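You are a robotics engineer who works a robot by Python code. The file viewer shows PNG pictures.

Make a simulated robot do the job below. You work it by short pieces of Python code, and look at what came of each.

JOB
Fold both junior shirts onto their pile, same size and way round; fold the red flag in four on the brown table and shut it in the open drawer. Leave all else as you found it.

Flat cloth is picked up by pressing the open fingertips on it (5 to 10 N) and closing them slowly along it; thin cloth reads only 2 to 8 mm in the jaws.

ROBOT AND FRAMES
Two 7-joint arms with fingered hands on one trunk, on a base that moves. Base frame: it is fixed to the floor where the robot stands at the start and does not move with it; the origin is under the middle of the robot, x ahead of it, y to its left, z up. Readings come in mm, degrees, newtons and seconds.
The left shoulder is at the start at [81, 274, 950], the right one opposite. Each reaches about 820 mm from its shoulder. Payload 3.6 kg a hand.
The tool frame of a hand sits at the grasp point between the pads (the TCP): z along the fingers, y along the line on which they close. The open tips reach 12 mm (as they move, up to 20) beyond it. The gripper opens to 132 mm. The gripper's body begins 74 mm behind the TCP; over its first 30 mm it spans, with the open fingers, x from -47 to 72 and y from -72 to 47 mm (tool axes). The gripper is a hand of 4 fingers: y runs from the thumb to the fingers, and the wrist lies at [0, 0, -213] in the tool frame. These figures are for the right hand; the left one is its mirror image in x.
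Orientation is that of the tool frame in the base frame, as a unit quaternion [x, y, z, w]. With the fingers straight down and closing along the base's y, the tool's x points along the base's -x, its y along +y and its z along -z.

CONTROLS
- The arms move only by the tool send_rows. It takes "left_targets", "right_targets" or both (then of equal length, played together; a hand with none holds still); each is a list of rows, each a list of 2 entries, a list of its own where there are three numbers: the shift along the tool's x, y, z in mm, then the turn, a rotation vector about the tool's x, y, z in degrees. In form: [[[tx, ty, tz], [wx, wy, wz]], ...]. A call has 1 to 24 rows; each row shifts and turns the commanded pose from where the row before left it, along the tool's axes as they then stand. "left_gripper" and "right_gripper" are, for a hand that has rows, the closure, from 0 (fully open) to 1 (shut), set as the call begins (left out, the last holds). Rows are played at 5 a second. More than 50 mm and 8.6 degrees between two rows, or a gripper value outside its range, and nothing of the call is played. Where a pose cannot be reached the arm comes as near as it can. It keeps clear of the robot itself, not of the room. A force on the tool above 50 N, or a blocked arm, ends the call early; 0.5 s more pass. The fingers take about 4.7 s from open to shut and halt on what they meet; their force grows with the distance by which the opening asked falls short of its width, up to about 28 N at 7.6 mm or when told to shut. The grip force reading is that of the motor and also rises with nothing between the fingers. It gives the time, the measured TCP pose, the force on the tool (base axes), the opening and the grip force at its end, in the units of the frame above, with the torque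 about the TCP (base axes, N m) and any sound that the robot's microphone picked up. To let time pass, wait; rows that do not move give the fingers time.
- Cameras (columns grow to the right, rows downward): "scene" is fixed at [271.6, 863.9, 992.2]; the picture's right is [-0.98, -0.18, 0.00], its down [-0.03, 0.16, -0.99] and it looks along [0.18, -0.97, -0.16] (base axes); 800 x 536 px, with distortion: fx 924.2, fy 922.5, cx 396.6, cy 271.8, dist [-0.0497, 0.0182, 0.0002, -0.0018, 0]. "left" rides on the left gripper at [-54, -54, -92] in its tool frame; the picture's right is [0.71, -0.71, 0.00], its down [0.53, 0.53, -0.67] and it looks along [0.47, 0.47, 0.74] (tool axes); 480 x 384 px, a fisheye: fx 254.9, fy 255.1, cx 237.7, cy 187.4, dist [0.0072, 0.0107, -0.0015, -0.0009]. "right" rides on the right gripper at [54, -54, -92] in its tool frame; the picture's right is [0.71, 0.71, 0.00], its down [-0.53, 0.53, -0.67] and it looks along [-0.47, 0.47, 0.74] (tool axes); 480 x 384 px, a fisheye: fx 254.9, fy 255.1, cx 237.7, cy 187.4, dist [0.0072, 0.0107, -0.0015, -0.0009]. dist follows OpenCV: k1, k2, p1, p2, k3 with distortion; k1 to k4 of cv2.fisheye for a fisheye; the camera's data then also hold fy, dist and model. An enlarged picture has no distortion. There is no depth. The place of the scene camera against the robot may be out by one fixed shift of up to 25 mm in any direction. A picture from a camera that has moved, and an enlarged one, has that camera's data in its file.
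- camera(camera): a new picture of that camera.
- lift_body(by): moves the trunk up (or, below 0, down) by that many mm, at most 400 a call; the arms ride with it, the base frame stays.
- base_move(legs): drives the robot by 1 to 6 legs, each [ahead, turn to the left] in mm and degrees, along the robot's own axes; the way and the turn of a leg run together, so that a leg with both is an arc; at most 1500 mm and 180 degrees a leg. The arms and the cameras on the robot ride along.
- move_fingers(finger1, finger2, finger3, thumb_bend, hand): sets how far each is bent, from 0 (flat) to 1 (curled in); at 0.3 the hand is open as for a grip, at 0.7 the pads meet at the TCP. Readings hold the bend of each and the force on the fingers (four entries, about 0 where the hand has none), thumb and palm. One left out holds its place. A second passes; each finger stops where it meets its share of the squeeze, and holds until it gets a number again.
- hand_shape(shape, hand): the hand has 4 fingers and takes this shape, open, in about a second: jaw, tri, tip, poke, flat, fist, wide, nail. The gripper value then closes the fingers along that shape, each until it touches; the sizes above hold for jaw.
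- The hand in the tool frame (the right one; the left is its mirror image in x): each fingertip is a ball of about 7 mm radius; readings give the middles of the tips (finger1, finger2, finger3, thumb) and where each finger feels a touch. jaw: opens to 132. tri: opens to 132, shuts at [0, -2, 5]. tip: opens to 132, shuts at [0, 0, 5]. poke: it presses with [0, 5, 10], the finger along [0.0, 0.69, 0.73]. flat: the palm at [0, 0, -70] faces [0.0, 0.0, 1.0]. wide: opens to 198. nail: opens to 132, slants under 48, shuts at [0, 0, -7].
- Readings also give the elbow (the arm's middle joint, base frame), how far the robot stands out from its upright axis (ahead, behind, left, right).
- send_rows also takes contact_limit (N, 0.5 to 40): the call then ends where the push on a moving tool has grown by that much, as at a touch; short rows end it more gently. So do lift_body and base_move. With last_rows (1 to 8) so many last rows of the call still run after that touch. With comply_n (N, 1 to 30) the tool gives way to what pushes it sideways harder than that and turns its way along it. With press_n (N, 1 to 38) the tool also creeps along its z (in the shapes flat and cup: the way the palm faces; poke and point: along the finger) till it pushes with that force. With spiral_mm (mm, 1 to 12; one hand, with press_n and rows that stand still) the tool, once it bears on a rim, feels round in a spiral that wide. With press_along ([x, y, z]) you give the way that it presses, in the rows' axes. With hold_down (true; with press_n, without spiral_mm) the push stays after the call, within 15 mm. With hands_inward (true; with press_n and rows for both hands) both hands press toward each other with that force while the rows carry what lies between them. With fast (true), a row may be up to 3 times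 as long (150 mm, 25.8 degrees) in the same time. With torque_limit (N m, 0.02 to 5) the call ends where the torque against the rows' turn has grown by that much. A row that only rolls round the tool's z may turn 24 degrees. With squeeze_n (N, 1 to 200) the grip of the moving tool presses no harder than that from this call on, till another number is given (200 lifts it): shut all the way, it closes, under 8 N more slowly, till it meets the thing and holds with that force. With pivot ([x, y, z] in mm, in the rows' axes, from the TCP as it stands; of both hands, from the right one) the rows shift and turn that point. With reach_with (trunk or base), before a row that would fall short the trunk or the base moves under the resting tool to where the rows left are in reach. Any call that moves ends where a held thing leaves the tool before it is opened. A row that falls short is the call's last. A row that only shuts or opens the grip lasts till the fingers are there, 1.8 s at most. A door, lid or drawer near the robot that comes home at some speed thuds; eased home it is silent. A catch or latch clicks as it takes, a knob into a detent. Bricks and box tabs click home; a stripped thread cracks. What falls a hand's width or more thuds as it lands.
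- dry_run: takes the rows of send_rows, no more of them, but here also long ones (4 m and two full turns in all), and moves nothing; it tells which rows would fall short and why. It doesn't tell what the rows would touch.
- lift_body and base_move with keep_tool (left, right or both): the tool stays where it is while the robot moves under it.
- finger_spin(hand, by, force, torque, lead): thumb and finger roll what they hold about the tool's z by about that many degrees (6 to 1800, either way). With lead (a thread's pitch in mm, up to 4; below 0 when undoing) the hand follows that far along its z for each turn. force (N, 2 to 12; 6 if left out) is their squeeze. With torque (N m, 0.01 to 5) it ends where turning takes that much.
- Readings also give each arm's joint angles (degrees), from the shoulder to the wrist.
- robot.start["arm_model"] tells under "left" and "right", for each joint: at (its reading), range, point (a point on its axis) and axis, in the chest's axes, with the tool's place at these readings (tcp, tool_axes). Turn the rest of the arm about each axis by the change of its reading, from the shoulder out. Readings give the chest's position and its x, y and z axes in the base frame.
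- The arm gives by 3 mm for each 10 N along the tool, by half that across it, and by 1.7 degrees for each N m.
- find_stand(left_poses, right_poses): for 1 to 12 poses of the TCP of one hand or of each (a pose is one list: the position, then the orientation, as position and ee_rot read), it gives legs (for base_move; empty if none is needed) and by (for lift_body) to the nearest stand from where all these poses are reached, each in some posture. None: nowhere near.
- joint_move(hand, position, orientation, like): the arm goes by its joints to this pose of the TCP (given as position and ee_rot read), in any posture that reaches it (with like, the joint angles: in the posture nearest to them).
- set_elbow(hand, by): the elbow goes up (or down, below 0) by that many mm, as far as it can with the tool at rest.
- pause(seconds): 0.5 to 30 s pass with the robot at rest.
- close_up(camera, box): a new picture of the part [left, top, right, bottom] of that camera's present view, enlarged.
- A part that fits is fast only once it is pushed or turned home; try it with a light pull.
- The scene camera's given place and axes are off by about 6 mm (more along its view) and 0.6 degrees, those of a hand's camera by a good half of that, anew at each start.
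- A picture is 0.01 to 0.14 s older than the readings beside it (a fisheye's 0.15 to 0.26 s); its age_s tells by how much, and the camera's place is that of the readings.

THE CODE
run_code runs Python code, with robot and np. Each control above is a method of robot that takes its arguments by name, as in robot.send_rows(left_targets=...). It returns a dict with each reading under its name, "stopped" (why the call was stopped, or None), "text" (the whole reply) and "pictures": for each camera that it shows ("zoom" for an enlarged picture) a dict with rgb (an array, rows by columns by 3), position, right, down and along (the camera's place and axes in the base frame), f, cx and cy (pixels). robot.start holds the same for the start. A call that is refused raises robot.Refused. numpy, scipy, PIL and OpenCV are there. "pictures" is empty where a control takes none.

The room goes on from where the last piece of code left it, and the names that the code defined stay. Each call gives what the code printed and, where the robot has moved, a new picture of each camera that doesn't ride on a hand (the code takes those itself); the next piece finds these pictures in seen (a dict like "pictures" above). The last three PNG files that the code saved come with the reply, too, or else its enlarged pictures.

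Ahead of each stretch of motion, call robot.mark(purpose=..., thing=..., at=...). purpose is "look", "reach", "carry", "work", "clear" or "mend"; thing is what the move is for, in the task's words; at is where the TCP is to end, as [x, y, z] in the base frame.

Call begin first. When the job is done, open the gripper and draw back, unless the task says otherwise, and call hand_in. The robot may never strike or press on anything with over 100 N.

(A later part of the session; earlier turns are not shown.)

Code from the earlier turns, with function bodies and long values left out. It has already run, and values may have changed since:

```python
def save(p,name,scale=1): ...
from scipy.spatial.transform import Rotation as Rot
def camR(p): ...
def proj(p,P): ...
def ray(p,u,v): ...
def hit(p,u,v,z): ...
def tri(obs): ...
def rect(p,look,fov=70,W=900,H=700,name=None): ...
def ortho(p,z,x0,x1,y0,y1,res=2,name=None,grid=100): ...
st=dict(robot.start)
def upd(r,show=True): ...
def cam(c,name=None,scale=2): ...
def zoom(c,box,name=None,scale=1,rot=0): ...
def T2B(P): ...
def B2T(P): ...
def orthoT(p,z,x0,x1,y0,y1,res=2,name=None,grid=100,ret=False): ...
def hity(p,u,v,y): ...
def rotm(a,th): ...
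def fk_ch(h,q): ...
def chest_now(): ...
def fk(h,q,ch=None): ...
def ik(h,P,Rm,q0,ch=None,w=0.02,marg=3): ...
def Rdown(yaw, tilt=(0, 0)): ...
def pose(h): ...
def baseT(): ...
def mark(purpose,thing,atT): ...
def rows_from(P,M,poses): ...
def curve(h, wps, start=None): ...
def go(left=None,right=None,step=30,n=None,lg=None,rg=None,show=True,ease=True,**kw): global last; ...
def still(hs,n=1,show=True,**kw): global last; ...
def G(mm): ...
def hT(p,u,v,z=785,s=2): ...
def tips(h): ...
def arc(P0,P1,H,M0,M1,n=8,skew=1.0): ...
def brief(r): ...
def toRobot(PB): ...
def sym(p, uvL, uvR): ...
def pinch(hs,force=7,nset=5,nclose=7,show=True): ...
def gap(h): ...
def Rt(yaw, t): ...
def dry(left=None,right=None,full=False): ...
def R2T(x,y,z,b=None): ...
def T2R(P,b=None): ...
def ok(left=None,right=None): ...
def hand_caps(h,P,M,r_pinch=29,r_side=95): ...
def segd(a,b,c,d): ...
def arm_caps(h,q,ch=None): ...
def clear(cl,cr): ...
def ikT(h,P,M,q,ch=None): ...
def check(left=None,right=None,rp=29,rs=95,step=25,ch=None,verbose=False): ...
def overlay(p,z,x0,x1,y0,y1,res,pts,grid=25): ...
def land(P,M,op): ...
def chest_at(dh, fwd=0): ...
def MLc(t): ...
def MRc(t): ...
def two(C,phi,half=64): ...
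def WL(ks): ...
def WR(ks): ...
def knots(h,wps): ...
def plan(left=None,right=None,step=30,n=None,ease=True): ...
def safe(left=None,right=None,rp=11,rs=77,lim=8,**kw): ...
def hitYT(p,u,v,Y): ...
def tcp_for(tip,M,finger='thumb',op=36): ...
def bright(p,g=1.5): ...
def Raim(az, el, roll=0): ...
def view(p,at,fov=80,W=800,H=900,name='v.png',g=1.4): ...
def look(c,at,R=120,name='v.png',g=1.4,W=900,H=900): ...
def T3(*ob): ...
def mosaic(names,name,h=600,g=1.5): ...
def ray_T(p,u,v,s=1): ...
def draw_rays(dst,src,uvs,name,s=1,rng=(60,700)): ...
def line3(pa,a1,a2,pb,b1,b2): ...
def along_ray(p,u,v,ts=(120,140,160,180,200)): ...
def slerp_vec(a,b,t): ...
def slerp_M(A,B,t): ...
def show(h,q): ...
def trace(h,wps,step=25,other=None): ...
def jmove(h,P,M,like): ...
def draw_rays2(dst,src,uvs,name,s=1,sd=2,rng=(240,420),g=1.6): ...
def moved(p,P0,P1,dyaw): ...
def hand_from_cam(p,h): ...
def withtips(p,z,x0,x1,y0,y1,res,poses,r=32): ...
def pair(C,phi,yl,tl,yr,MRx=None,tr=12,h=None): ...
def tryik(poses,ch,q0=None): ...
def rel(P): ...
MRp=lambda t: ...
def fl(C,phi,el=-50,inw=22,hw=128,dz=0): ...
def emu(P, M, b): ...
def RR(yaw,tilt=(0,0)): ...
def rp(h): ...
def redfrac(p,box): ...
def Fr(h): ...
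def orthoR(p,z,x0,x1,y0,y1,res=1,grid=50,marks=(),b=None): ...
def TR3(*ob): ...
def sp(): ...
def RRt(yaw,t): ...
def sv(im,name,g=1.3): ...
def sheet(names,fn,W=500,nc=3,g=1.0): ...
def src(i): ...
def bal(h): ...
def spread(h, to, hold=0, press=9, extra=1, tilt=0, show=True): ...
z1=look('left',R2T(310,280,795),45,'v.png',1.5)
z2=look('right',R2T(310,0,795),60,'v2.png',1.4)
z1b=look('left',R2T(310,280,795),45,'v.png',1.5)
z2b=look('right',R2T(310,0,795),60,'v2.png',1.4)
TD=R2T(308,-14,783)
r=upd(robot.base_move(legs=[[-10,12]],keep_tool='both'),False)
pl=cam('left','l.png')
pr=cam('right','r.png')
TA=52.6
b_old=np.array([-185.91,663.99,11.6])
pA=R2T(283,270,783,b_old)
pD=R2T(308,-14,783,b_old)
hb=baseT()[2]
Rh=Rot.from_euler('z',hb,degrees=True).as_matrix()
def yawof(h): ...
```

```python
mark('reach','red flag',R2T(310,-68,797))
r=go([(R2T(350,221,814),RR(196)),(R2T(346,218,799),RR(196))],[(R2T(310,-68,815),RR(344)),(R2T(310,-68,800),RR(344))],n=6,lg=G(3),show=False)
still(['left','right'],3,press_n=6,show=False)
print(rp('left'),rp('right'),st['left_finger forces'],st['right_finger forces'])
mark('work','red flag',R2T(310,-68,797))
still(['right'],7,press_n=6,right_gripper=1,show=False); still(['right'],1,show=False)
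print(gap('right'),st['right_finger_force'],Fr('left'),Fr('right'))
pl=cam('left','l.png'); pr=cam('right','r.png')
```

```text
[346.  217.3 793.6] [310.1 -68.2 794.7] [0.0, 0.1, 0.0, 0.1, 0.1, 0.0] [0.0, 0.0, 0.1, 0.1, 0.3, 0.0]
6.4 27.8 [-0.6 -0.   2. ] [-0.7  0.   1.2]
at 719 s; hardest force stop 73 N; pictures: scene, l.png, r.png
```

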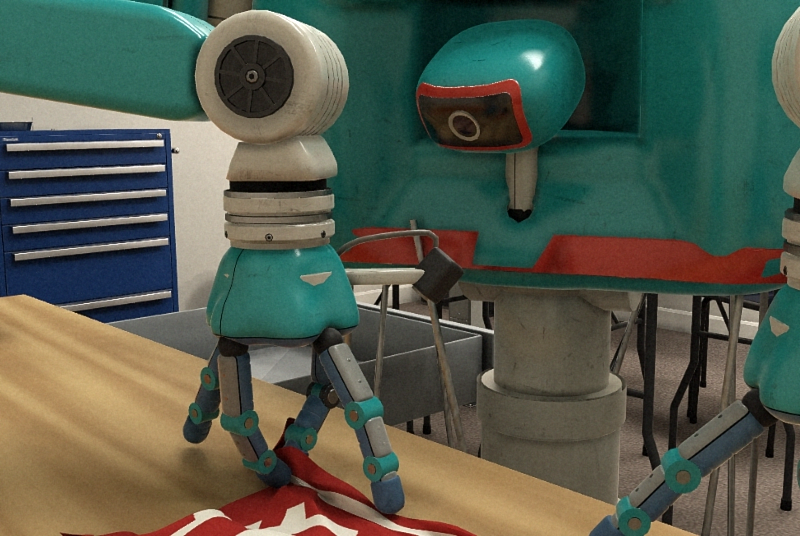

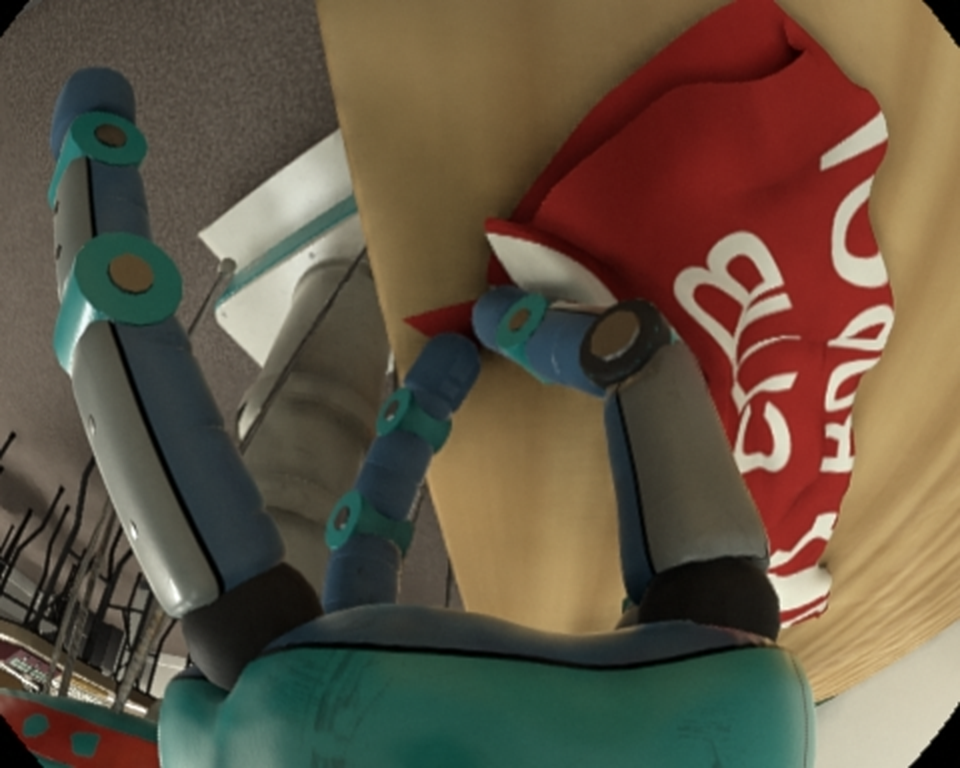

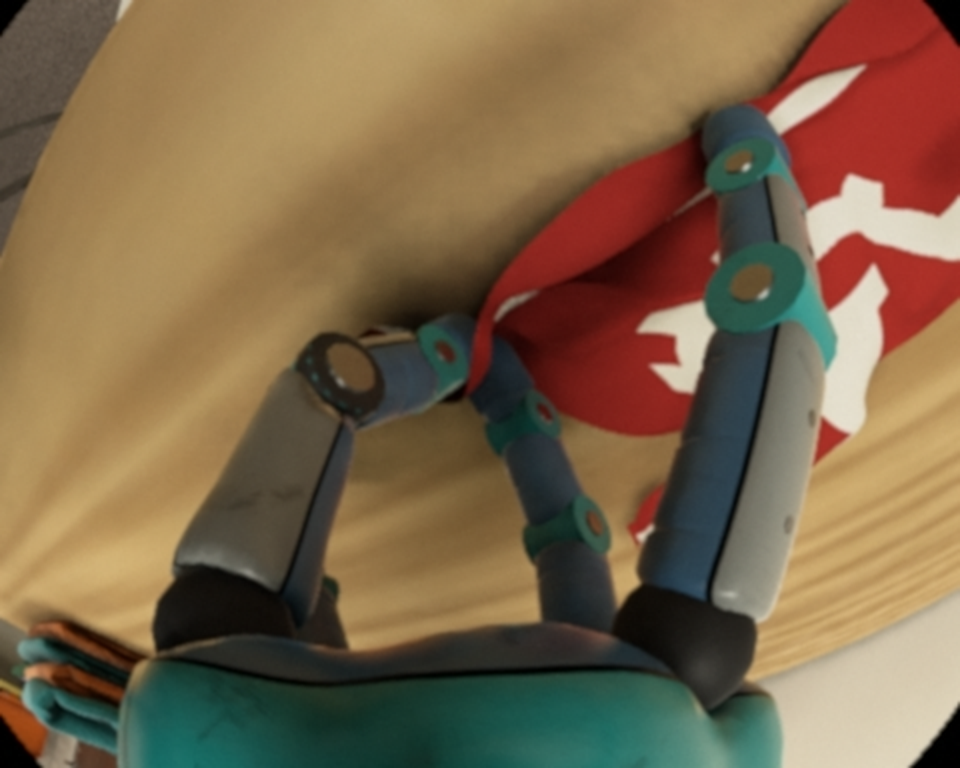

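```python
print(last['text'])
print({k:v for k,v in st.items() if not k.startswith(('left_','right_','chest'))})
print(rp('left'),rp('right'),st['chest position'])
z3=zoom('scene',[100,330,480,536],'z.png',1.6)
```

```text
bend: [0.27, 0.7, 0.19, 0.7]
right_finger forces: [0.0, 0.0, 0.1, 0.0, 0.0, 0.0]
right_fingertips: [[75.6, -0.5, 4.4], [0.4, 6.0, 4.6], [-82.6, -0.3, 0.9], [-0.5, -0.4, 3.9]]
right_joint angles: [80.8, 34.1, -85.1, 121.0, -104.1, 80.4, -59.9]
right_elbow: [696.8, 350.9, 1064.9]
right joints allow a turn about the tool's z of: [240.0, -110.0]
trunk travel left (down, up): [-369.0, 307.0]
robot x, y, heading: [273.2, 94.3, 76.2]
stands out: [420.0, 260.0, 560.0, 420.0]
chest position: [275.0, 102.8, 1091.4]
chest axes: [[0.2378, 0.9699, -0.0532], [-0.9712, 0.2382, 0.0], [0.0126, 0.0516, 0.9986]]
stops so far: 2, the hardest at 73 N
{'stopped': None, 'text': 'time_s: 0.0\nleft_position: [465.7, 104.8, 914.4]\nleft_ee_rot: [-0.003, 1.0, -0.004, 0.0]\nleft_force: [0.0, 0.0, 0.0]\nleft_ft_torque: [0.0, 0.0, 0.0]\nleft_opening: 131.9\nleft_finger_force: 0.1\nleft_shape: jaw\nleft_bend: [0.3, 0.3, 0.3, 0.3]\nleft_finger forces: [0.1, 0.1, 0.0, 0.0, 0.0, 0.1]\nleft_fingertips: [[-72.6, 0.6, 4.8], [-0.1, 73.0, 5.1], [72.9, -0.2, 5.4], [-0.6, -72.7, 5.3]]\nleft_joint angles: [117.9, 49.1, -73.7, 93.0, -66.1, 97.7, -17.8]\nleft_elbow: [350.9, 368.0, 1077.0]\nright_position: [445.3, -365.0, 872.5]\nright_ee_rot: [-0.003, 1.0, 0.0, 0.0]\nright_force: [0.0, 0.0, 0.0]\nright_ft_torque: [0.0, 0.0, 0.0]\nright_opening: 131.9\nright_finger_force: 0.1\nright_shape: jaw\nright_bend: [0.3, 0.3, 0.3, 0.3]\nright_finger forces: [0.0, 0.1, 0.1, 0.0, 0.0, 0.0]\nright_fingertips: [[71.8, -0.4, 5.6], [0.2, 72.0, 4.6], [-73.1, 0.1, 4.6], [0.4, -73.1, 5.1]]\nright_joint angles: [99.7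, 88.9, -68.7, 108.1, -70.5, 98.4, 133.5]\nright_elbow: [221.0, -540.9, 1035.2]\ntrunk travel left (down, up): [-205.0, 471.0]\nrobot x, y, heading: [-1.5, -2.3, -0.2]\nstands out: [550.0, 250.0, 430.0, 610.0]\nchest position: [39.3, 0.1, 927.9]\nchest axes: [[0.9831, 0.0, -0.1833], [0.0, 1.0, 0.0], [0.1833, 0.0, 0.9831]]', 'time_s': 719.3, 'trunk travel left (down, up)': [-369.0, 307.0], 'robot x, y, heading': [273.2, 94.3, 76.2], 'stands out': [420.0, 260.0, 560.0, 420.0], 'pictures': {'scene': {'position': array([271.6, 863.9, 992.2]), 'right': array([-0.98, -0.18,  0.  ]), 'down': array([-0.03,  0.16, -0.99]), 'along': array([ 0.18, -0.97, -0.16]), 'f': 924.2, 'cx': 396.6, 'cy': 271.8, 'fy': 922.5, 'dist': array([-0.05,  0.02,  0.  , -0.  ,  0.  ]), 'model': 'radial', 'age_s': 0.085, 'rgb': array([[[189, 180, 161],
        [188, 179, 161],
        [188, 181, 159],
        ...,
        [254, 254, 253],
        [253, 252, 251],
        [250, 252, 251]],

       [[188, 180, 158],
        [191, 178, 160],
        [187, 178, 159],
        ...,
        [251, 252, 253],
        [247, 248, 249],
        [250, 249, 251]],

       [[184, 178, 153],
        [189, 179, 158],
        [188, 180, 159],
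        ...,
        [255, 255, 255],
        [247, 251, 249],
        [252, 253, 253]],

       ...,

       [[186, 115,  66],
        [188, 115,  68],
        [193, 122,  74],
        ...,
        [ 84,  78,  60],
        [ 85,  79,  62],
        [ 82,  73,  58]],

       [[193, 119,  69],
        [191, 117,  68],
        [191, 117,  70],
        ...,
        [ 83,  75,  60],
        [ 88,  79,  64],
        [ 84,  74,  60]],

       [[194, 120,  70],
        [195, 122,  72],
        [191, 117,  71],
        ...,
        [ 80,  71,  58],
        [ 81,  70,  56],
        [ 83,  73,  58]]], shape=(536, 800, 3), dtype=uint8)}, 'right': {'position': array([ 390.5, -419. ,  964.3]), 'right': array([-0.71,  0.7 , -0.  ]), 'down': array([0.52, 0.53, 0.67]), 'along': array([ 0.47,  0.47, -0.74]), 'f': 254.9, 'cx': 237.7, 'cy': 187.4, 'fy': 255.1, 'dist': array([ 0.01,  0.01, -0.  , -0.  ]), 'model': 'fisheye', 'age_s': 0.209, 'rgb': array([[[0, 0, 0],
        [0, 0, 0],
        [0, 0, 0],
        ...,
        [0, 0, 0],
        [0, 0, 0],
        [0, 0, 0]],

       [[0, 0, 0],
        [0, 0, 0],
        [0, 0, 0],
        ...,
        [0, 0, 0],
        [0, 0, 0],
        [0, 0, 0]],

       [[0, 0, 0],
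        [0, 0, 0],
        [0, 0, 0],
        ...,
        [0, 0, 0],
        [0, 0, 0],
        [0, 0, 0]],

       ...,

       [[0, 0, 0],
        [0, 0, 0],
        [0, 0, 1],
        ...,
        [0, 0, 0],
        [0, 0, 0],
        [0, 0, 0]],

       [[0, 0, 0],
        [0, 0, 0],
        [0, 0, 0],
        ...,
        [1, 0, 1],
        [0, 0, 0],
        [0, 0, 0]],

       [[1, 1, 1],
        [1, 1, 1],
        [1, 0, 1],
        ...,
        [1, 1, 1],
        [1, 2, 1],
        [0, 0, 0]]], shape=(384, 480, 3), dtype=uint8)}, 'left': {'position': array([ 520.1,   52.3, 1006.6]), 'right': array([-0.7 , -0.71,  0.01]), 'down': array([-0.53,  0.53,  0.66]), 'along': array([-0.47,  0.46, -0.75]), 'f': 254.9, 'cx': 237.7, 'cy': 187.4, 'fy': 255.1, 'dist': array([ 0.01,  0.01, -0.  , -0.  ]), 'model': 'fisheye', 'age_s': 0.18, 'rgb': array([[[0, 1, 0],
        [0, 0, 0],
        [0, 0, 0],
        ...,
        [0, 0, 1],
        [0, 0, 0],
        [0, 0, 0]],

       [[0, 0, 0],
        [0, 1, 1],
        [0, 0, 0],
        ...,
        [0, 0, 1],
        [0, 0, 0],
        [0, 0, 0]],

       [[0, 0, 0],
        [0, 0, 1],
        [0, 0, 0],
        ...,
        [0, 0, 0],
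        [0, 0, 0],
        [0, 0, 0]],

       ...,

       [[0, 1, 0],
        [1, 1, 0],
        [1, 2, 0],
        ...,
        [0, 0, 1],
        [1, 0, 1],
        [0, 0, 0]],

       [[0, 0, 0],
        [0, 0, 0],
        [1, 1, 1],
        ...,
        [0, 0, 0],
        [0, 0, 0],
        [0, 0, 0]],

       [[1, 0, 1],
        [0, 0, 0],
        [1, 1, 1],
        ...,
        [0, 0, 0],
        [0, 0, 0],
        [0, 0, 0]]], shape=(384, 480, 3), dtype=uint8)}}, 'arm_model': {'left': {'at': [117.95, 49.06, -73.67, 92.99, -66.14, 97.68, -17.78], 'range': [[-66.0, 170.0], [-23.0, 147.0], [-147.0, 147.0], [2.0, 144.0], [-164.0, 164.0], [-115.0, 115.0], [-172.0, 172.0]], 'point': [[18.8, 214.6, 1.3], [36.5, 273.9, 29.6], [106.6, 310.1, 79.8], [279.6, 367.7, 203.6], [327.3, 290.8, 237.6], [381.4, 106.5, 275.9], [391.5, 106.1, 221.8]], 'axis': [[0.0003, -0.9553, -0.2955], [-0.4696, -0.261, 0.8434], [-0.7496, -0.3868, -0.5371], [0.5818, 0.0018, -0.8134], [-0.276, 0.9411, -0.1954], [0.935, 0.31, 0.1722], [-0.1837, 0.0081, 0.9829]], 'slides': [False, False, False, False, False, False, False], 'tcp': [420.5, 104.8, 66.6], 'tool_axes': [[-0.983, -0.0049, -0.1837], [-0.0033, 1.0, -0.0089], [0.1837, -0.0081, -0.9829]]}, 'right': {'at': [99.68, 88.9, -68.75, 108.07, -70.47, 98.41, 133.45], 'range': [[-66.0, 170.0], [-23.0, 147.0], [-147.0, 147.0], [2.0, 144.0], [-164.0, 164.0], [-115.0, 115.0], [-172.0, 172.0]], 'point': [[18.8, -214.5, 1.4], [38.5, -275.6, 23.8], [67.5, -359.1, 54.8], [158.6, -541.3, 138.8], [236.7, -499.0, 177.0], [368.9, -365.0, 230.9], [379.1, -365.0, 176.9]], 'axis': [[-0.0003, -0.9553, 0.2956], [0.1692, -0.2913, -0.9415], [0.3091, -0.8915, 0.3314], [-0.4969, 0.1457, 0.8555], [0.6751, 0.6844, 0.2755], [-0.68, 0.7221, -0.1272], [0.1842, 0.0003, -0.9829]],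 'slides': [False, False, False, False, False, False, False], 'tcp': [408.2, -364.9, 21.7], 'tool_axes': [[-0.9829, -0.0056, -0.1842], [-0.0056, 1.0, -0.0007], [0.1842, 0.0003, -0.9829]]}}, "left joints allow a turn about the tool's z of": [270.0, -90.0], "right joints allow a turn about the tool's z of": [240.0, -110.0], 'right hand out of reach, approached as far as the arm can': 'row 1', 'stops so far': '2, the hardest at 73 N', 'stopped in row 13 (right hand)': 'the force on the tool passed its limit at 52 N (the readings are from after the stop) (hand on the other arm); the commanded pose is now the measured one', 'stopped in row 5 (right hand)': 'the force on the tool passed its limit at 73 N (the readings are from after the stop); the commanded pose is now the measured one', 'left hand out of reach, approached as far as the arm can': 'row 4 (row 4: the arm is stretched; short by 0.0 mm and 0.0 degrees)'}
[346.  217.6 793.8] [312.1 -68.7 796. ] [275.0, 102.8, 1091.4]
at 719 s; pictures: z.png
```

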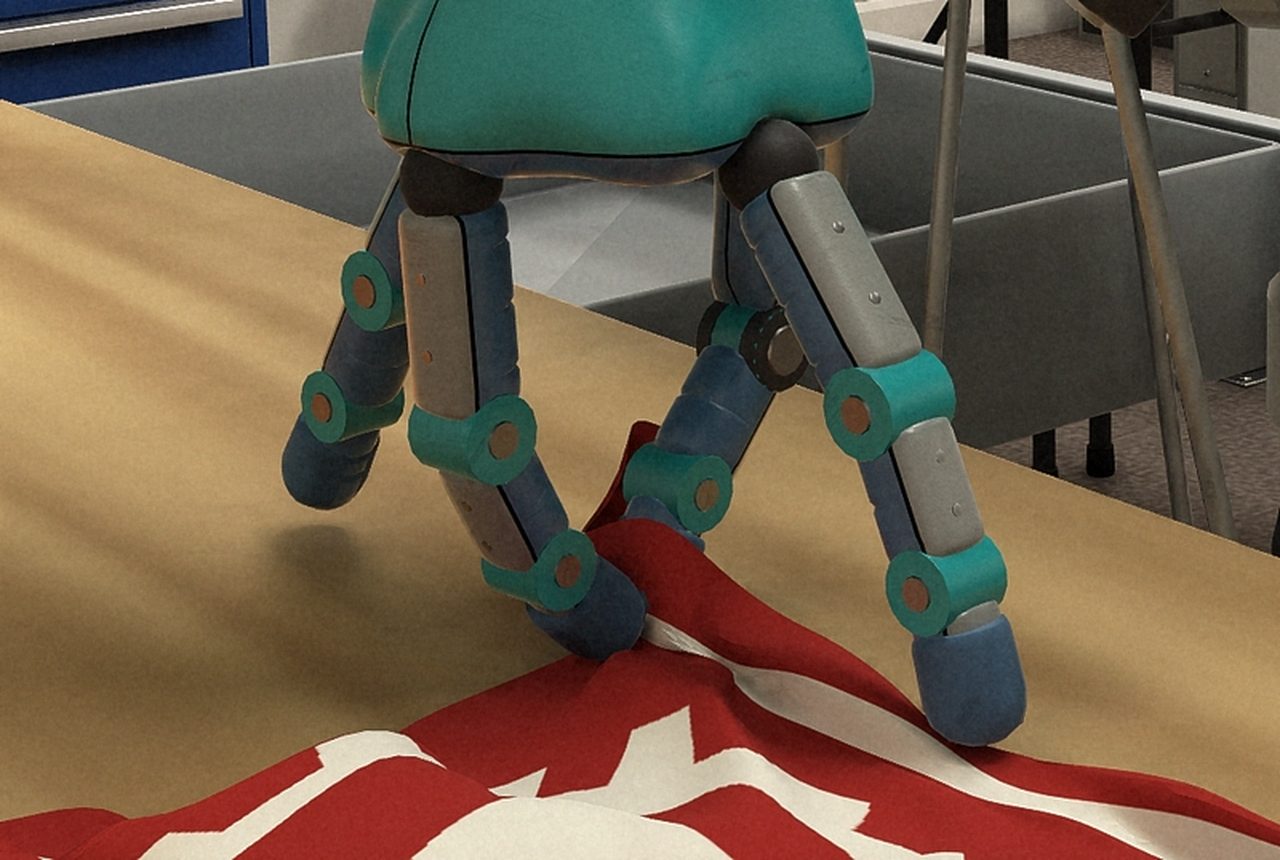

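```python
del st['text'],st['pictures']
still(['left'],3,press_n=9,hold_down=True,show=False)
mark('mend','red flag',R2T(555,-165,815))
Rw=[(R2T(325,-72,830),RR(342)),(R2T(400,-100,895),RR(332)),(R2T(480,-125,885),RR(322))]
r=safe(right=Rw,step=20,show=False); print(r['stopped'],rp('right'),gap('right'),Fr('left'),Fr('right'))
pl=cam('left','l.png'); pr=cam('right','r.png')
```

```text
n 8 hands (125.6, 'sideA', 'sideA', 0) arms (152.4, 'fore', 'cam', 2) ik err 0.0 q end {'left': [60, 59, -68, 127, -107, 86, 96], 'right': [87, 42, -76, 92, -88, 86, -74]}
[6 rows] every row is in reach
None [ 480.8 -125.   884.3] 6.3 [ 0.2  1.1 10. ] [-1.1 -0.2 -0.1]
at 724 s; pictures: scene, l.png, r.png
```

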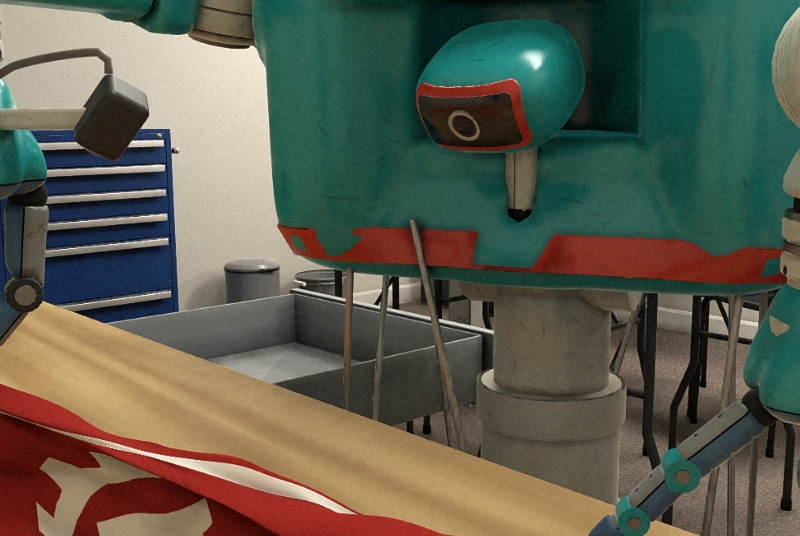

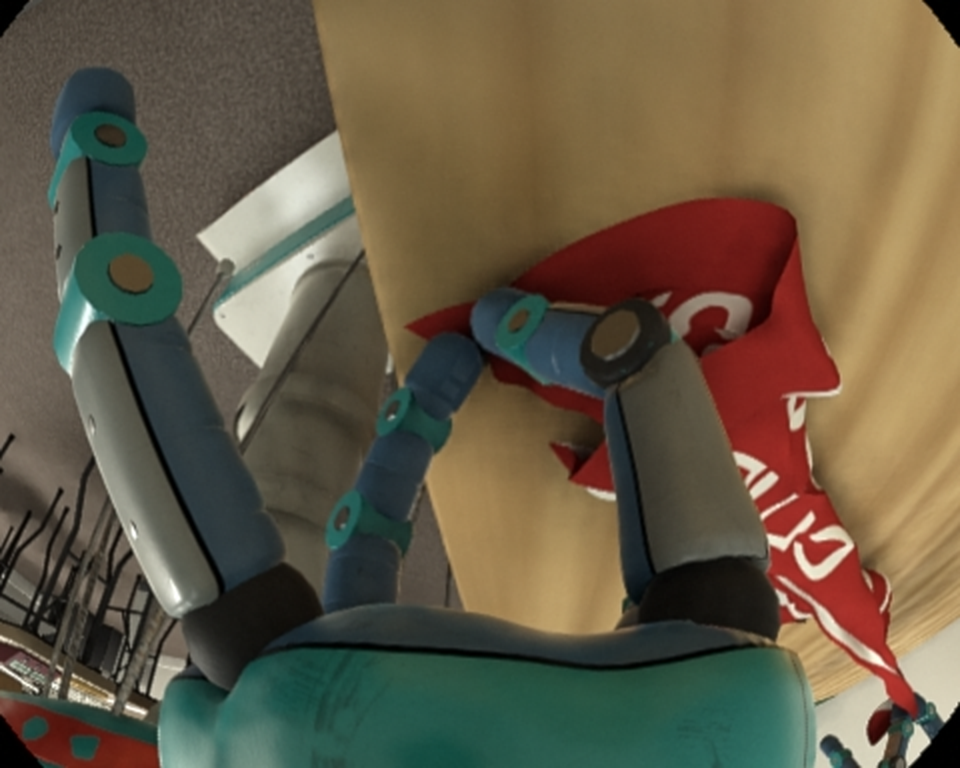

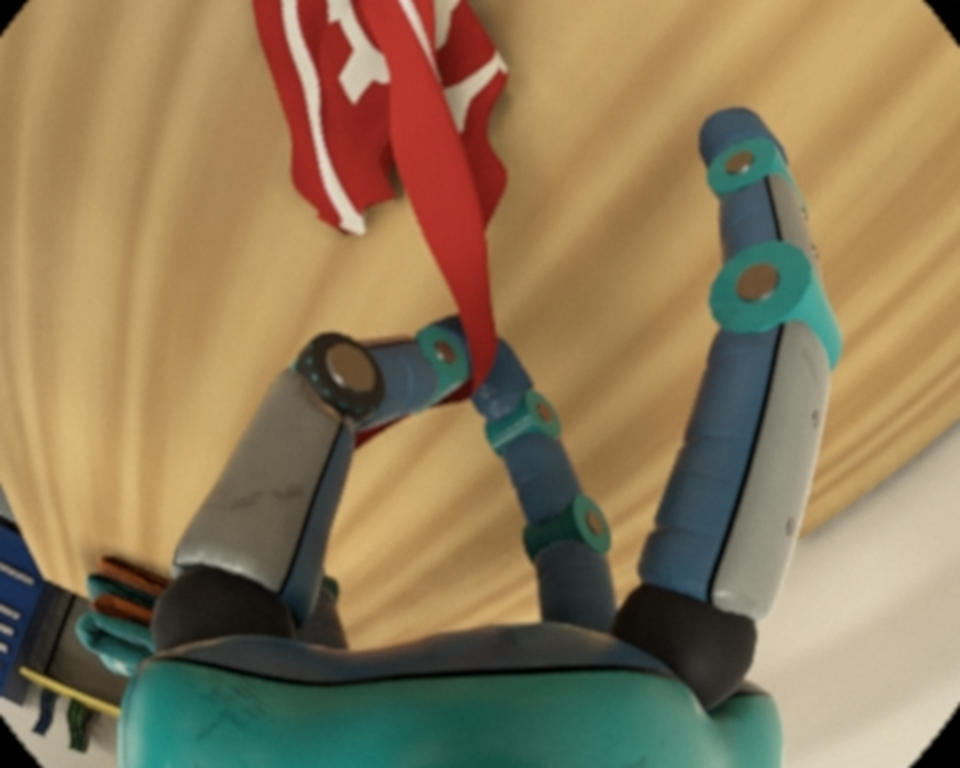

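```python
print(T2R(hT(pl,552,445,788)),T2R(hT(pl,590,492,788)),T2R(hT(pl,495,378,785)))
z1=look('left',R2T(345,150,788),70,'v.png',1.4)
sv(orthoR(pl,786,280,480,40,300,0.3,25),'o.png')
```

```text
[348.21 172.46 788.  ] [350.06 142.73 788.  ] [344.65 202.27 785.  ]
at 724 s; pictures: v.png, o.png
```

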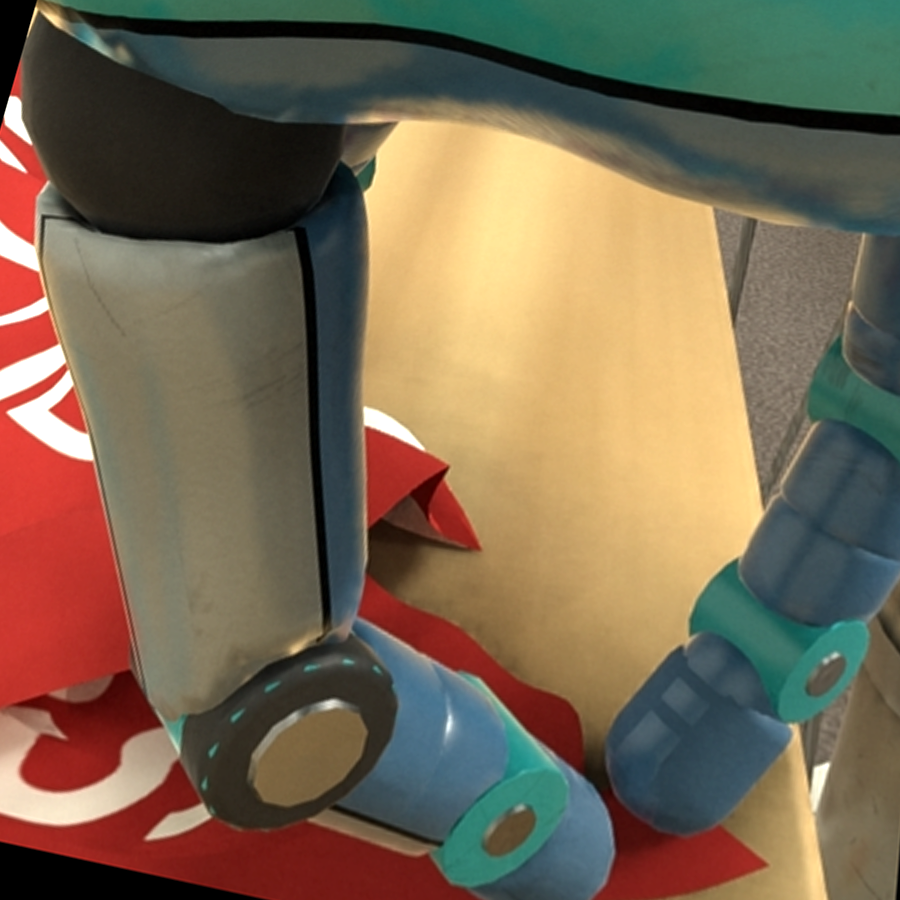

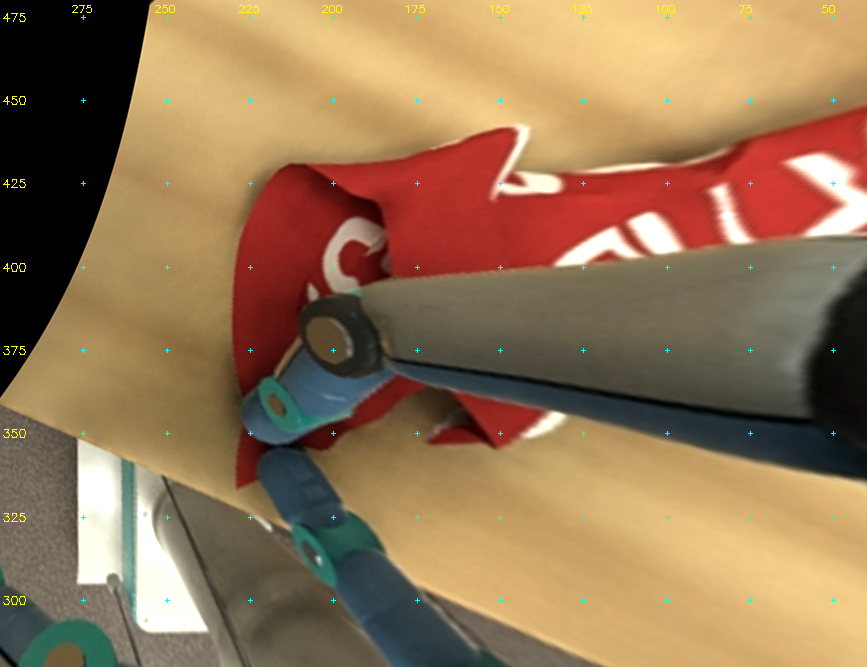

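```python
mark('reach','red flag',R2T(353,154,798))
go(left=[(R2T(346,216,815),RR(195))],n=2,ease=False,show=False)
r=safe(left=[(R2T(344,190,842),RR(180)),(R2T(346,160,838),RR(166))],rp=25,rs=95,n=6,lg=G(32),show=False)
print(rp('left'),gap('left'))
pl=cam('left','l.png')
z1b=look('left',R2T(355,152,790),55,'v.png',1.4)
sv(orthoR(pl,790,290,450,60,260,0.25,25),'o.png')
```

```text
n 5 hands (159.9, 'palm', 'cam', 4) arms (170.6, 'fore', 'cam', 4) ik err 0.0 q end {'left': [70, 51, -68, 126, -100, 91, 74], 'right': [87, 42, -76, 92, -88, 86, -74]}
[4 rows] every row is in reach
[346.9 159.5 837.9] 46.4
at 726 s; pictures: scene, l.png, v.png, o.png
```

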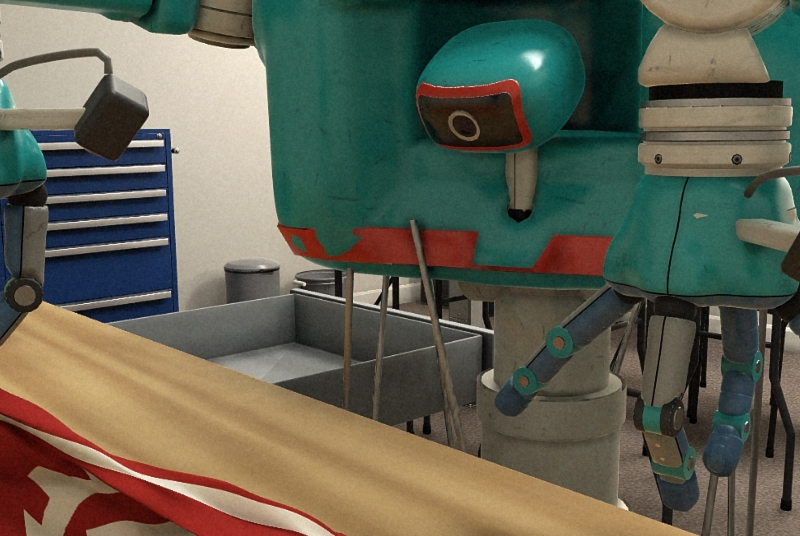

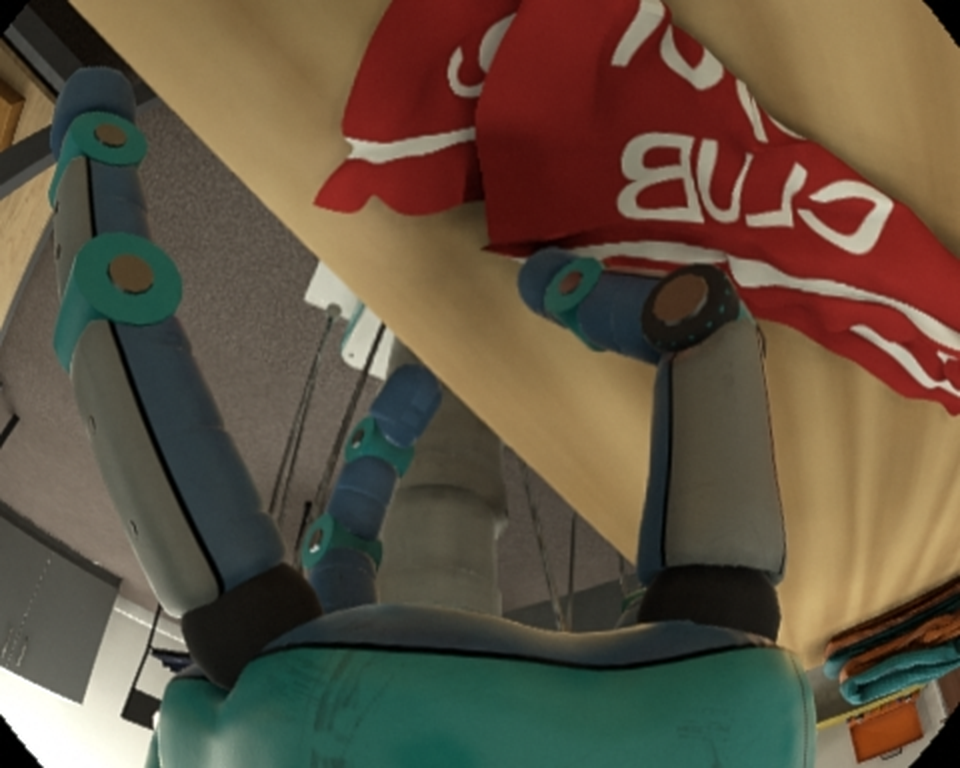

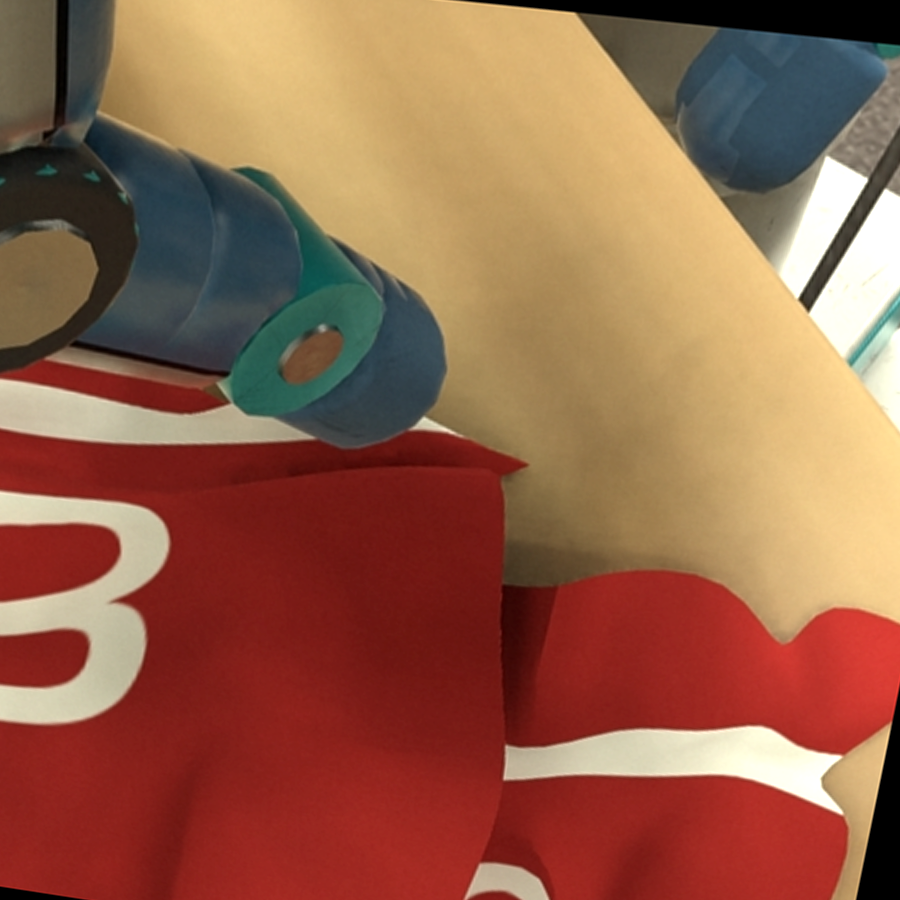

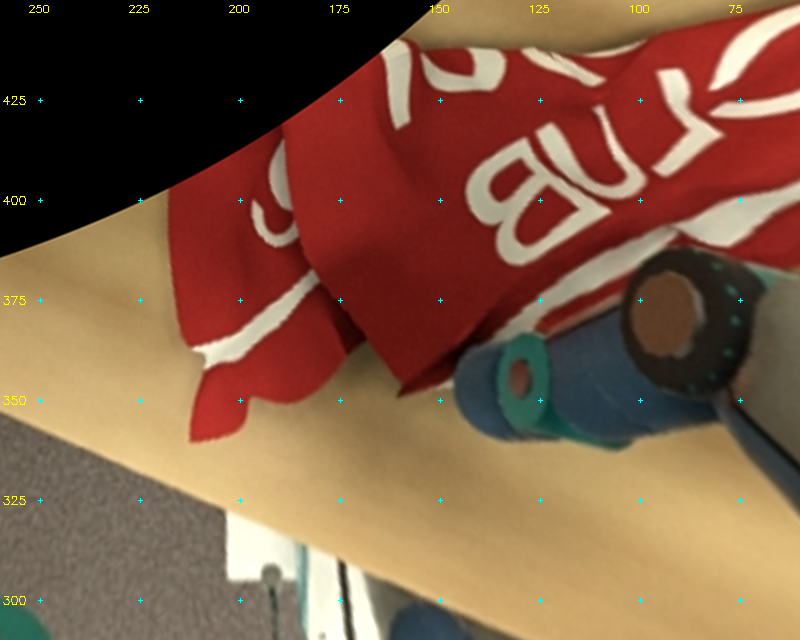

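```python
r=go(left=[(R2T(355,149,815),RR(166)),(R2T(356,148,795.5),RR(166))],n=5,show=False); print(r['stopped'],rp('left'),Fr('left'))
mark('work','red flag',R2T(380,170,840))
r=still(['left'],8,left_gripper=1,show=False); print(r['stopped'],gap('left'),st['left_finger_force'],Fr('left'))
r=go(left=[(R2T(360,156,830),RR(168))],n=3,ease=False,show=False); print(r['stopped'],gap('left'),st['left_finger_force'],Fr('left'))
pl=cam('left','l.png')
```

```text
None [355.  148.1 795.2] [-0.4 -0.2  0.4]
None 5.1 27.8 [-0.9  0.3  5. ]
None 8.9 16.7 [-0.3 -0.1  0.4]
at 732 s; pictures: scene, l.png
```

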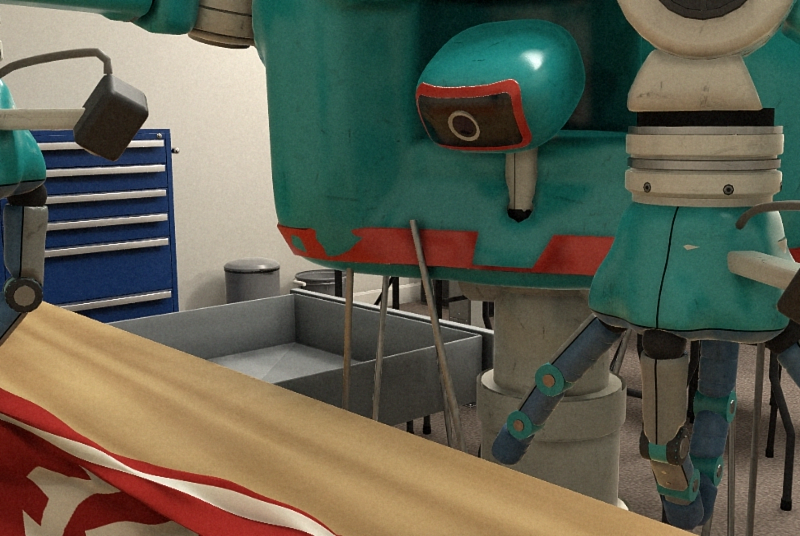

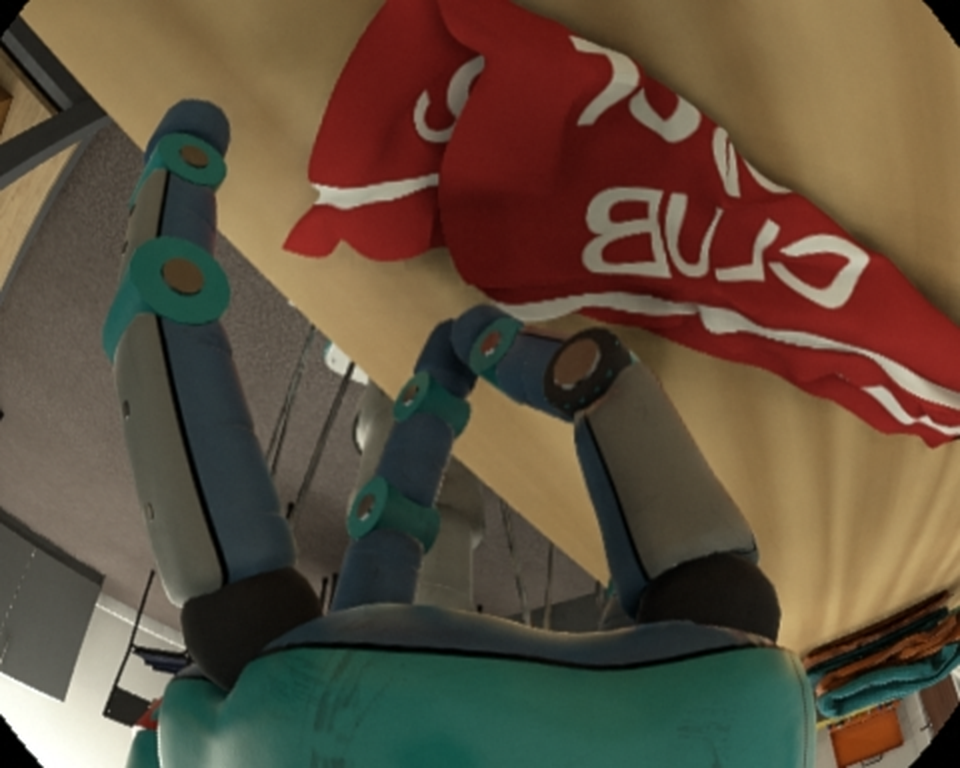

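```python
z1c=look('left',R2T(362,135,788),55,'v.png',1.4)
sv(orthoR(pl,788,290,450,40,240,0.25,25),'o.png')
zs=zoom('scene',[300,420,800,536],'z.png',1.6)
```

```text
at 733 s; pictures: v.png, o.png, z.png
```

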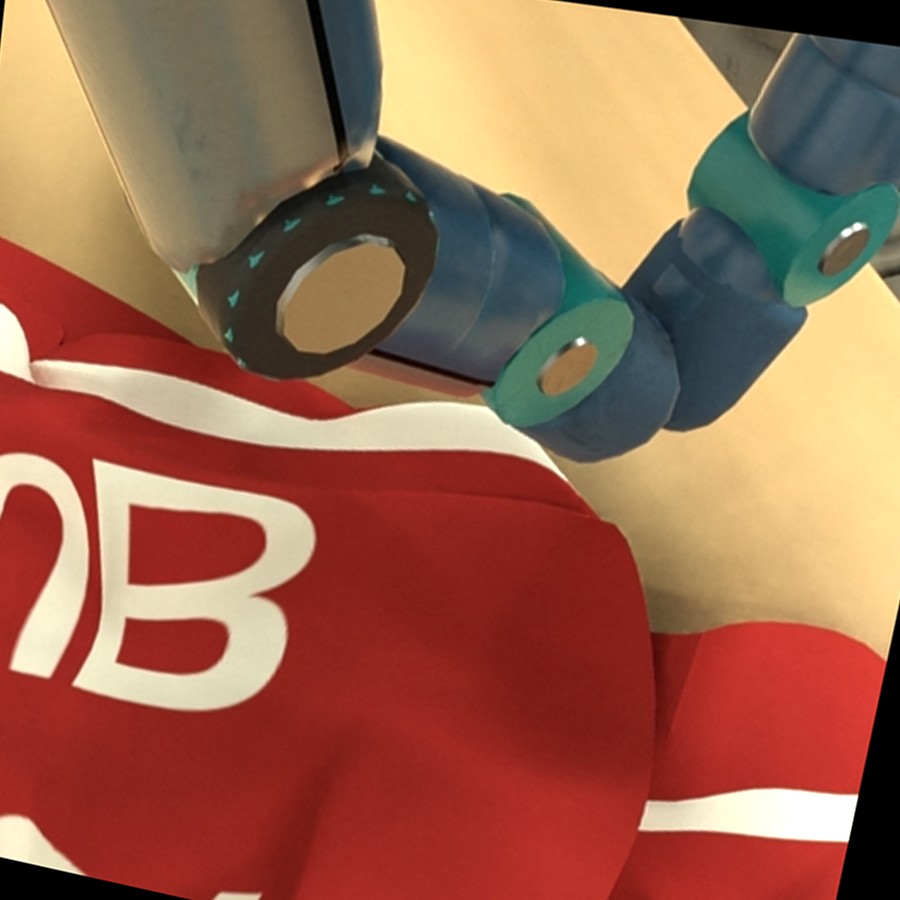

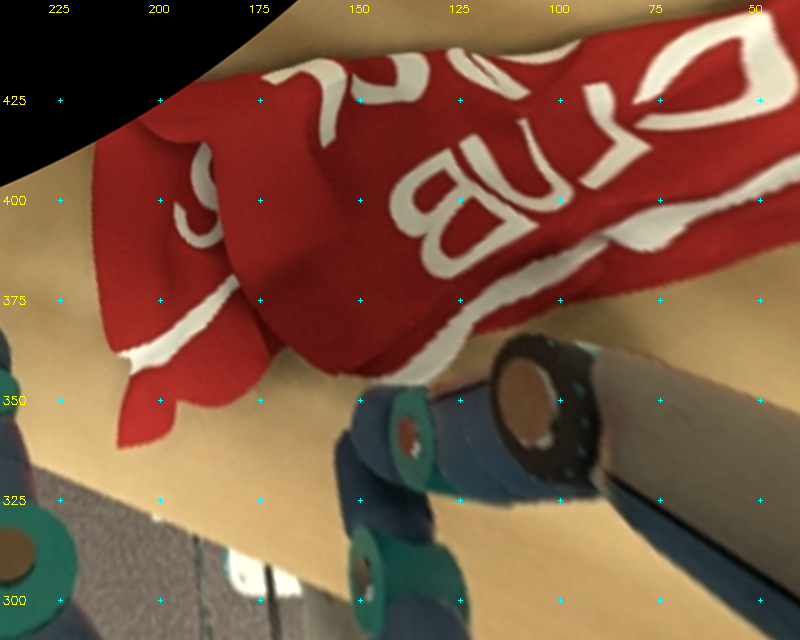

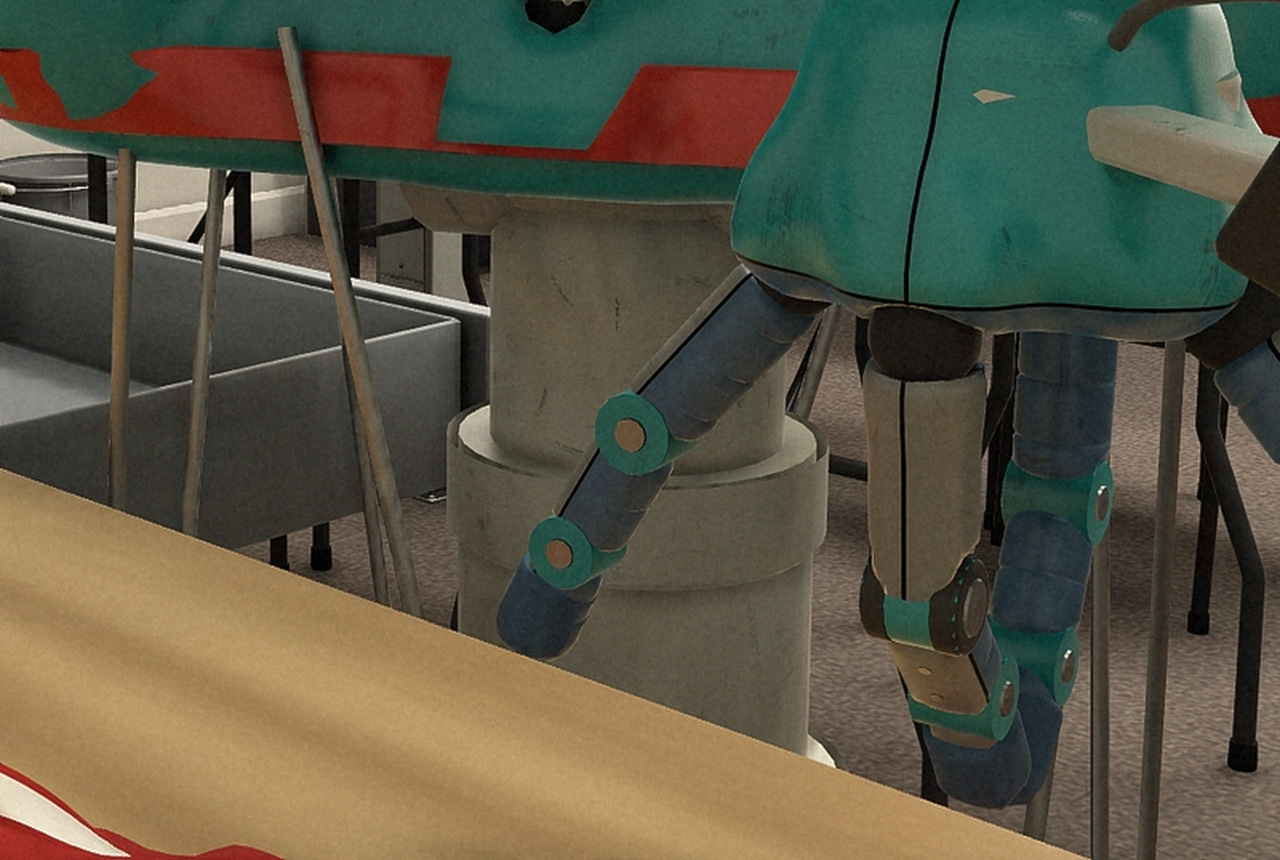

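```python
mark('mend','red flag',R2T(375,138,795))
r=go(left=[(R2T(368,146,826),RR(140)),(R2T(375,138,815),RR(116))],n=8,lg=G(31),show=False); print(r['stopped'],gap('left'))
r=go(left=[(R2T(375,138,799),RR(116))],n=2,ease=False,show=False)
r=still(['left'],3,press_n=6,show=False); print(r['stopped'],rp('left'),bal('left'),st['left_finger forces'])
pl=cam('left','l.png')
```

```text
None 46.2
None [374.6 137.5 794. ] {'N': np.float64(4.3), 'finger': np.float64(3.8), 'thumb': np.float64(0.5), 't': [-0.07, -0.05, -0.01]} [0.0, 0.0, 0.0, 0.0, 0.0, 0.0]
at 737 s; pictures: scene, l.png
```

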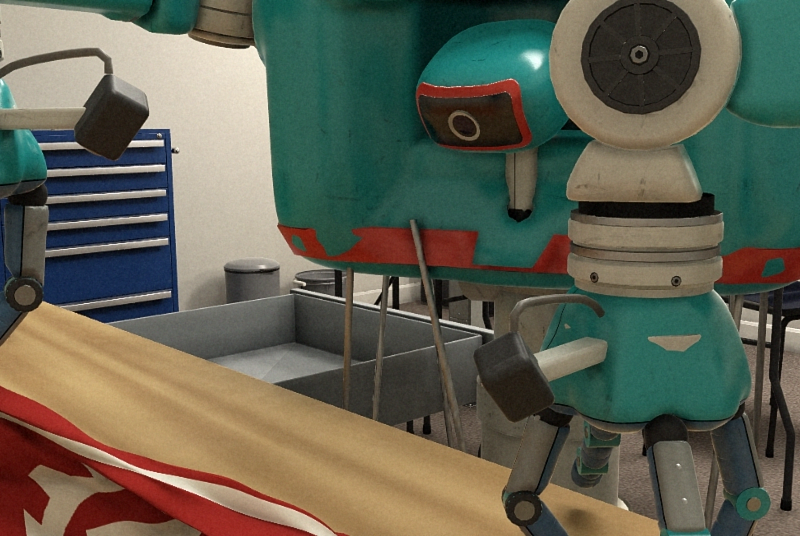

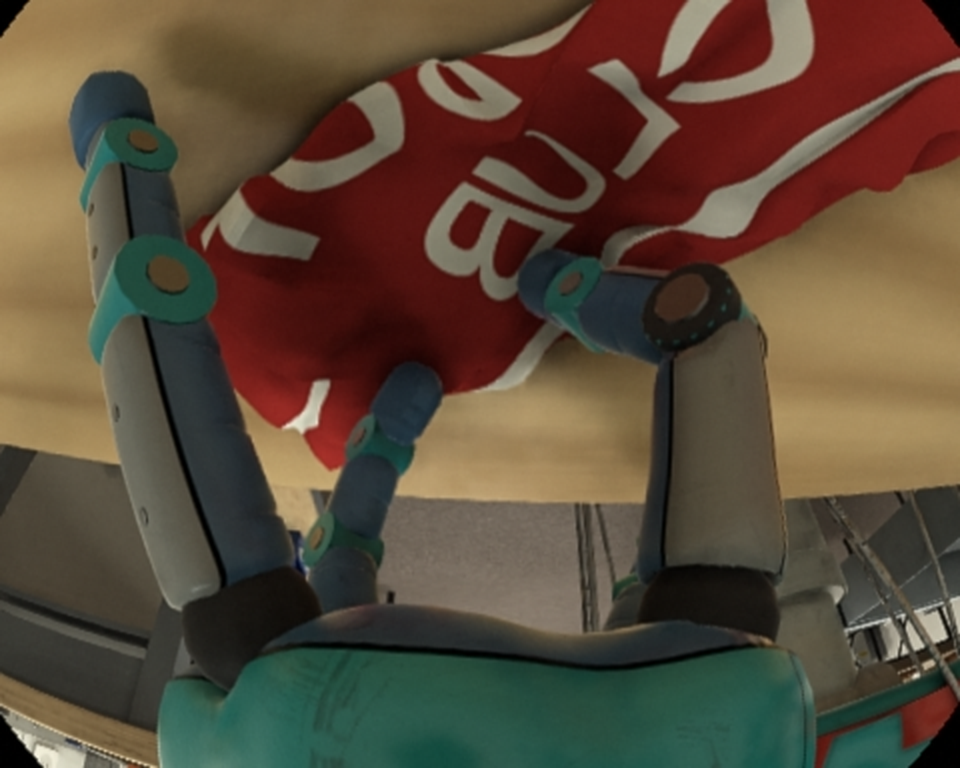

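```python
r=still(['left'],8,press_n=6.5,left_gripper=1,show=False); print(r['stopped'],gap('left'),st['left_finger_force'],Fr('left'))
r=go(left=[(R2T(378,146,830),RR(116))],n=3,ease=False,show=False); print(r['stopped'],gap('left'),st['left_finger_force'],Fr('left'))
pl=cam('left','l.png')
```

```text
None 6.5 27.9 [-0.1 -0.1  6.1]
None 7.7 16.5 [-0.2  0.   0.4]
at 742 s; pictures: scene, l.png
```

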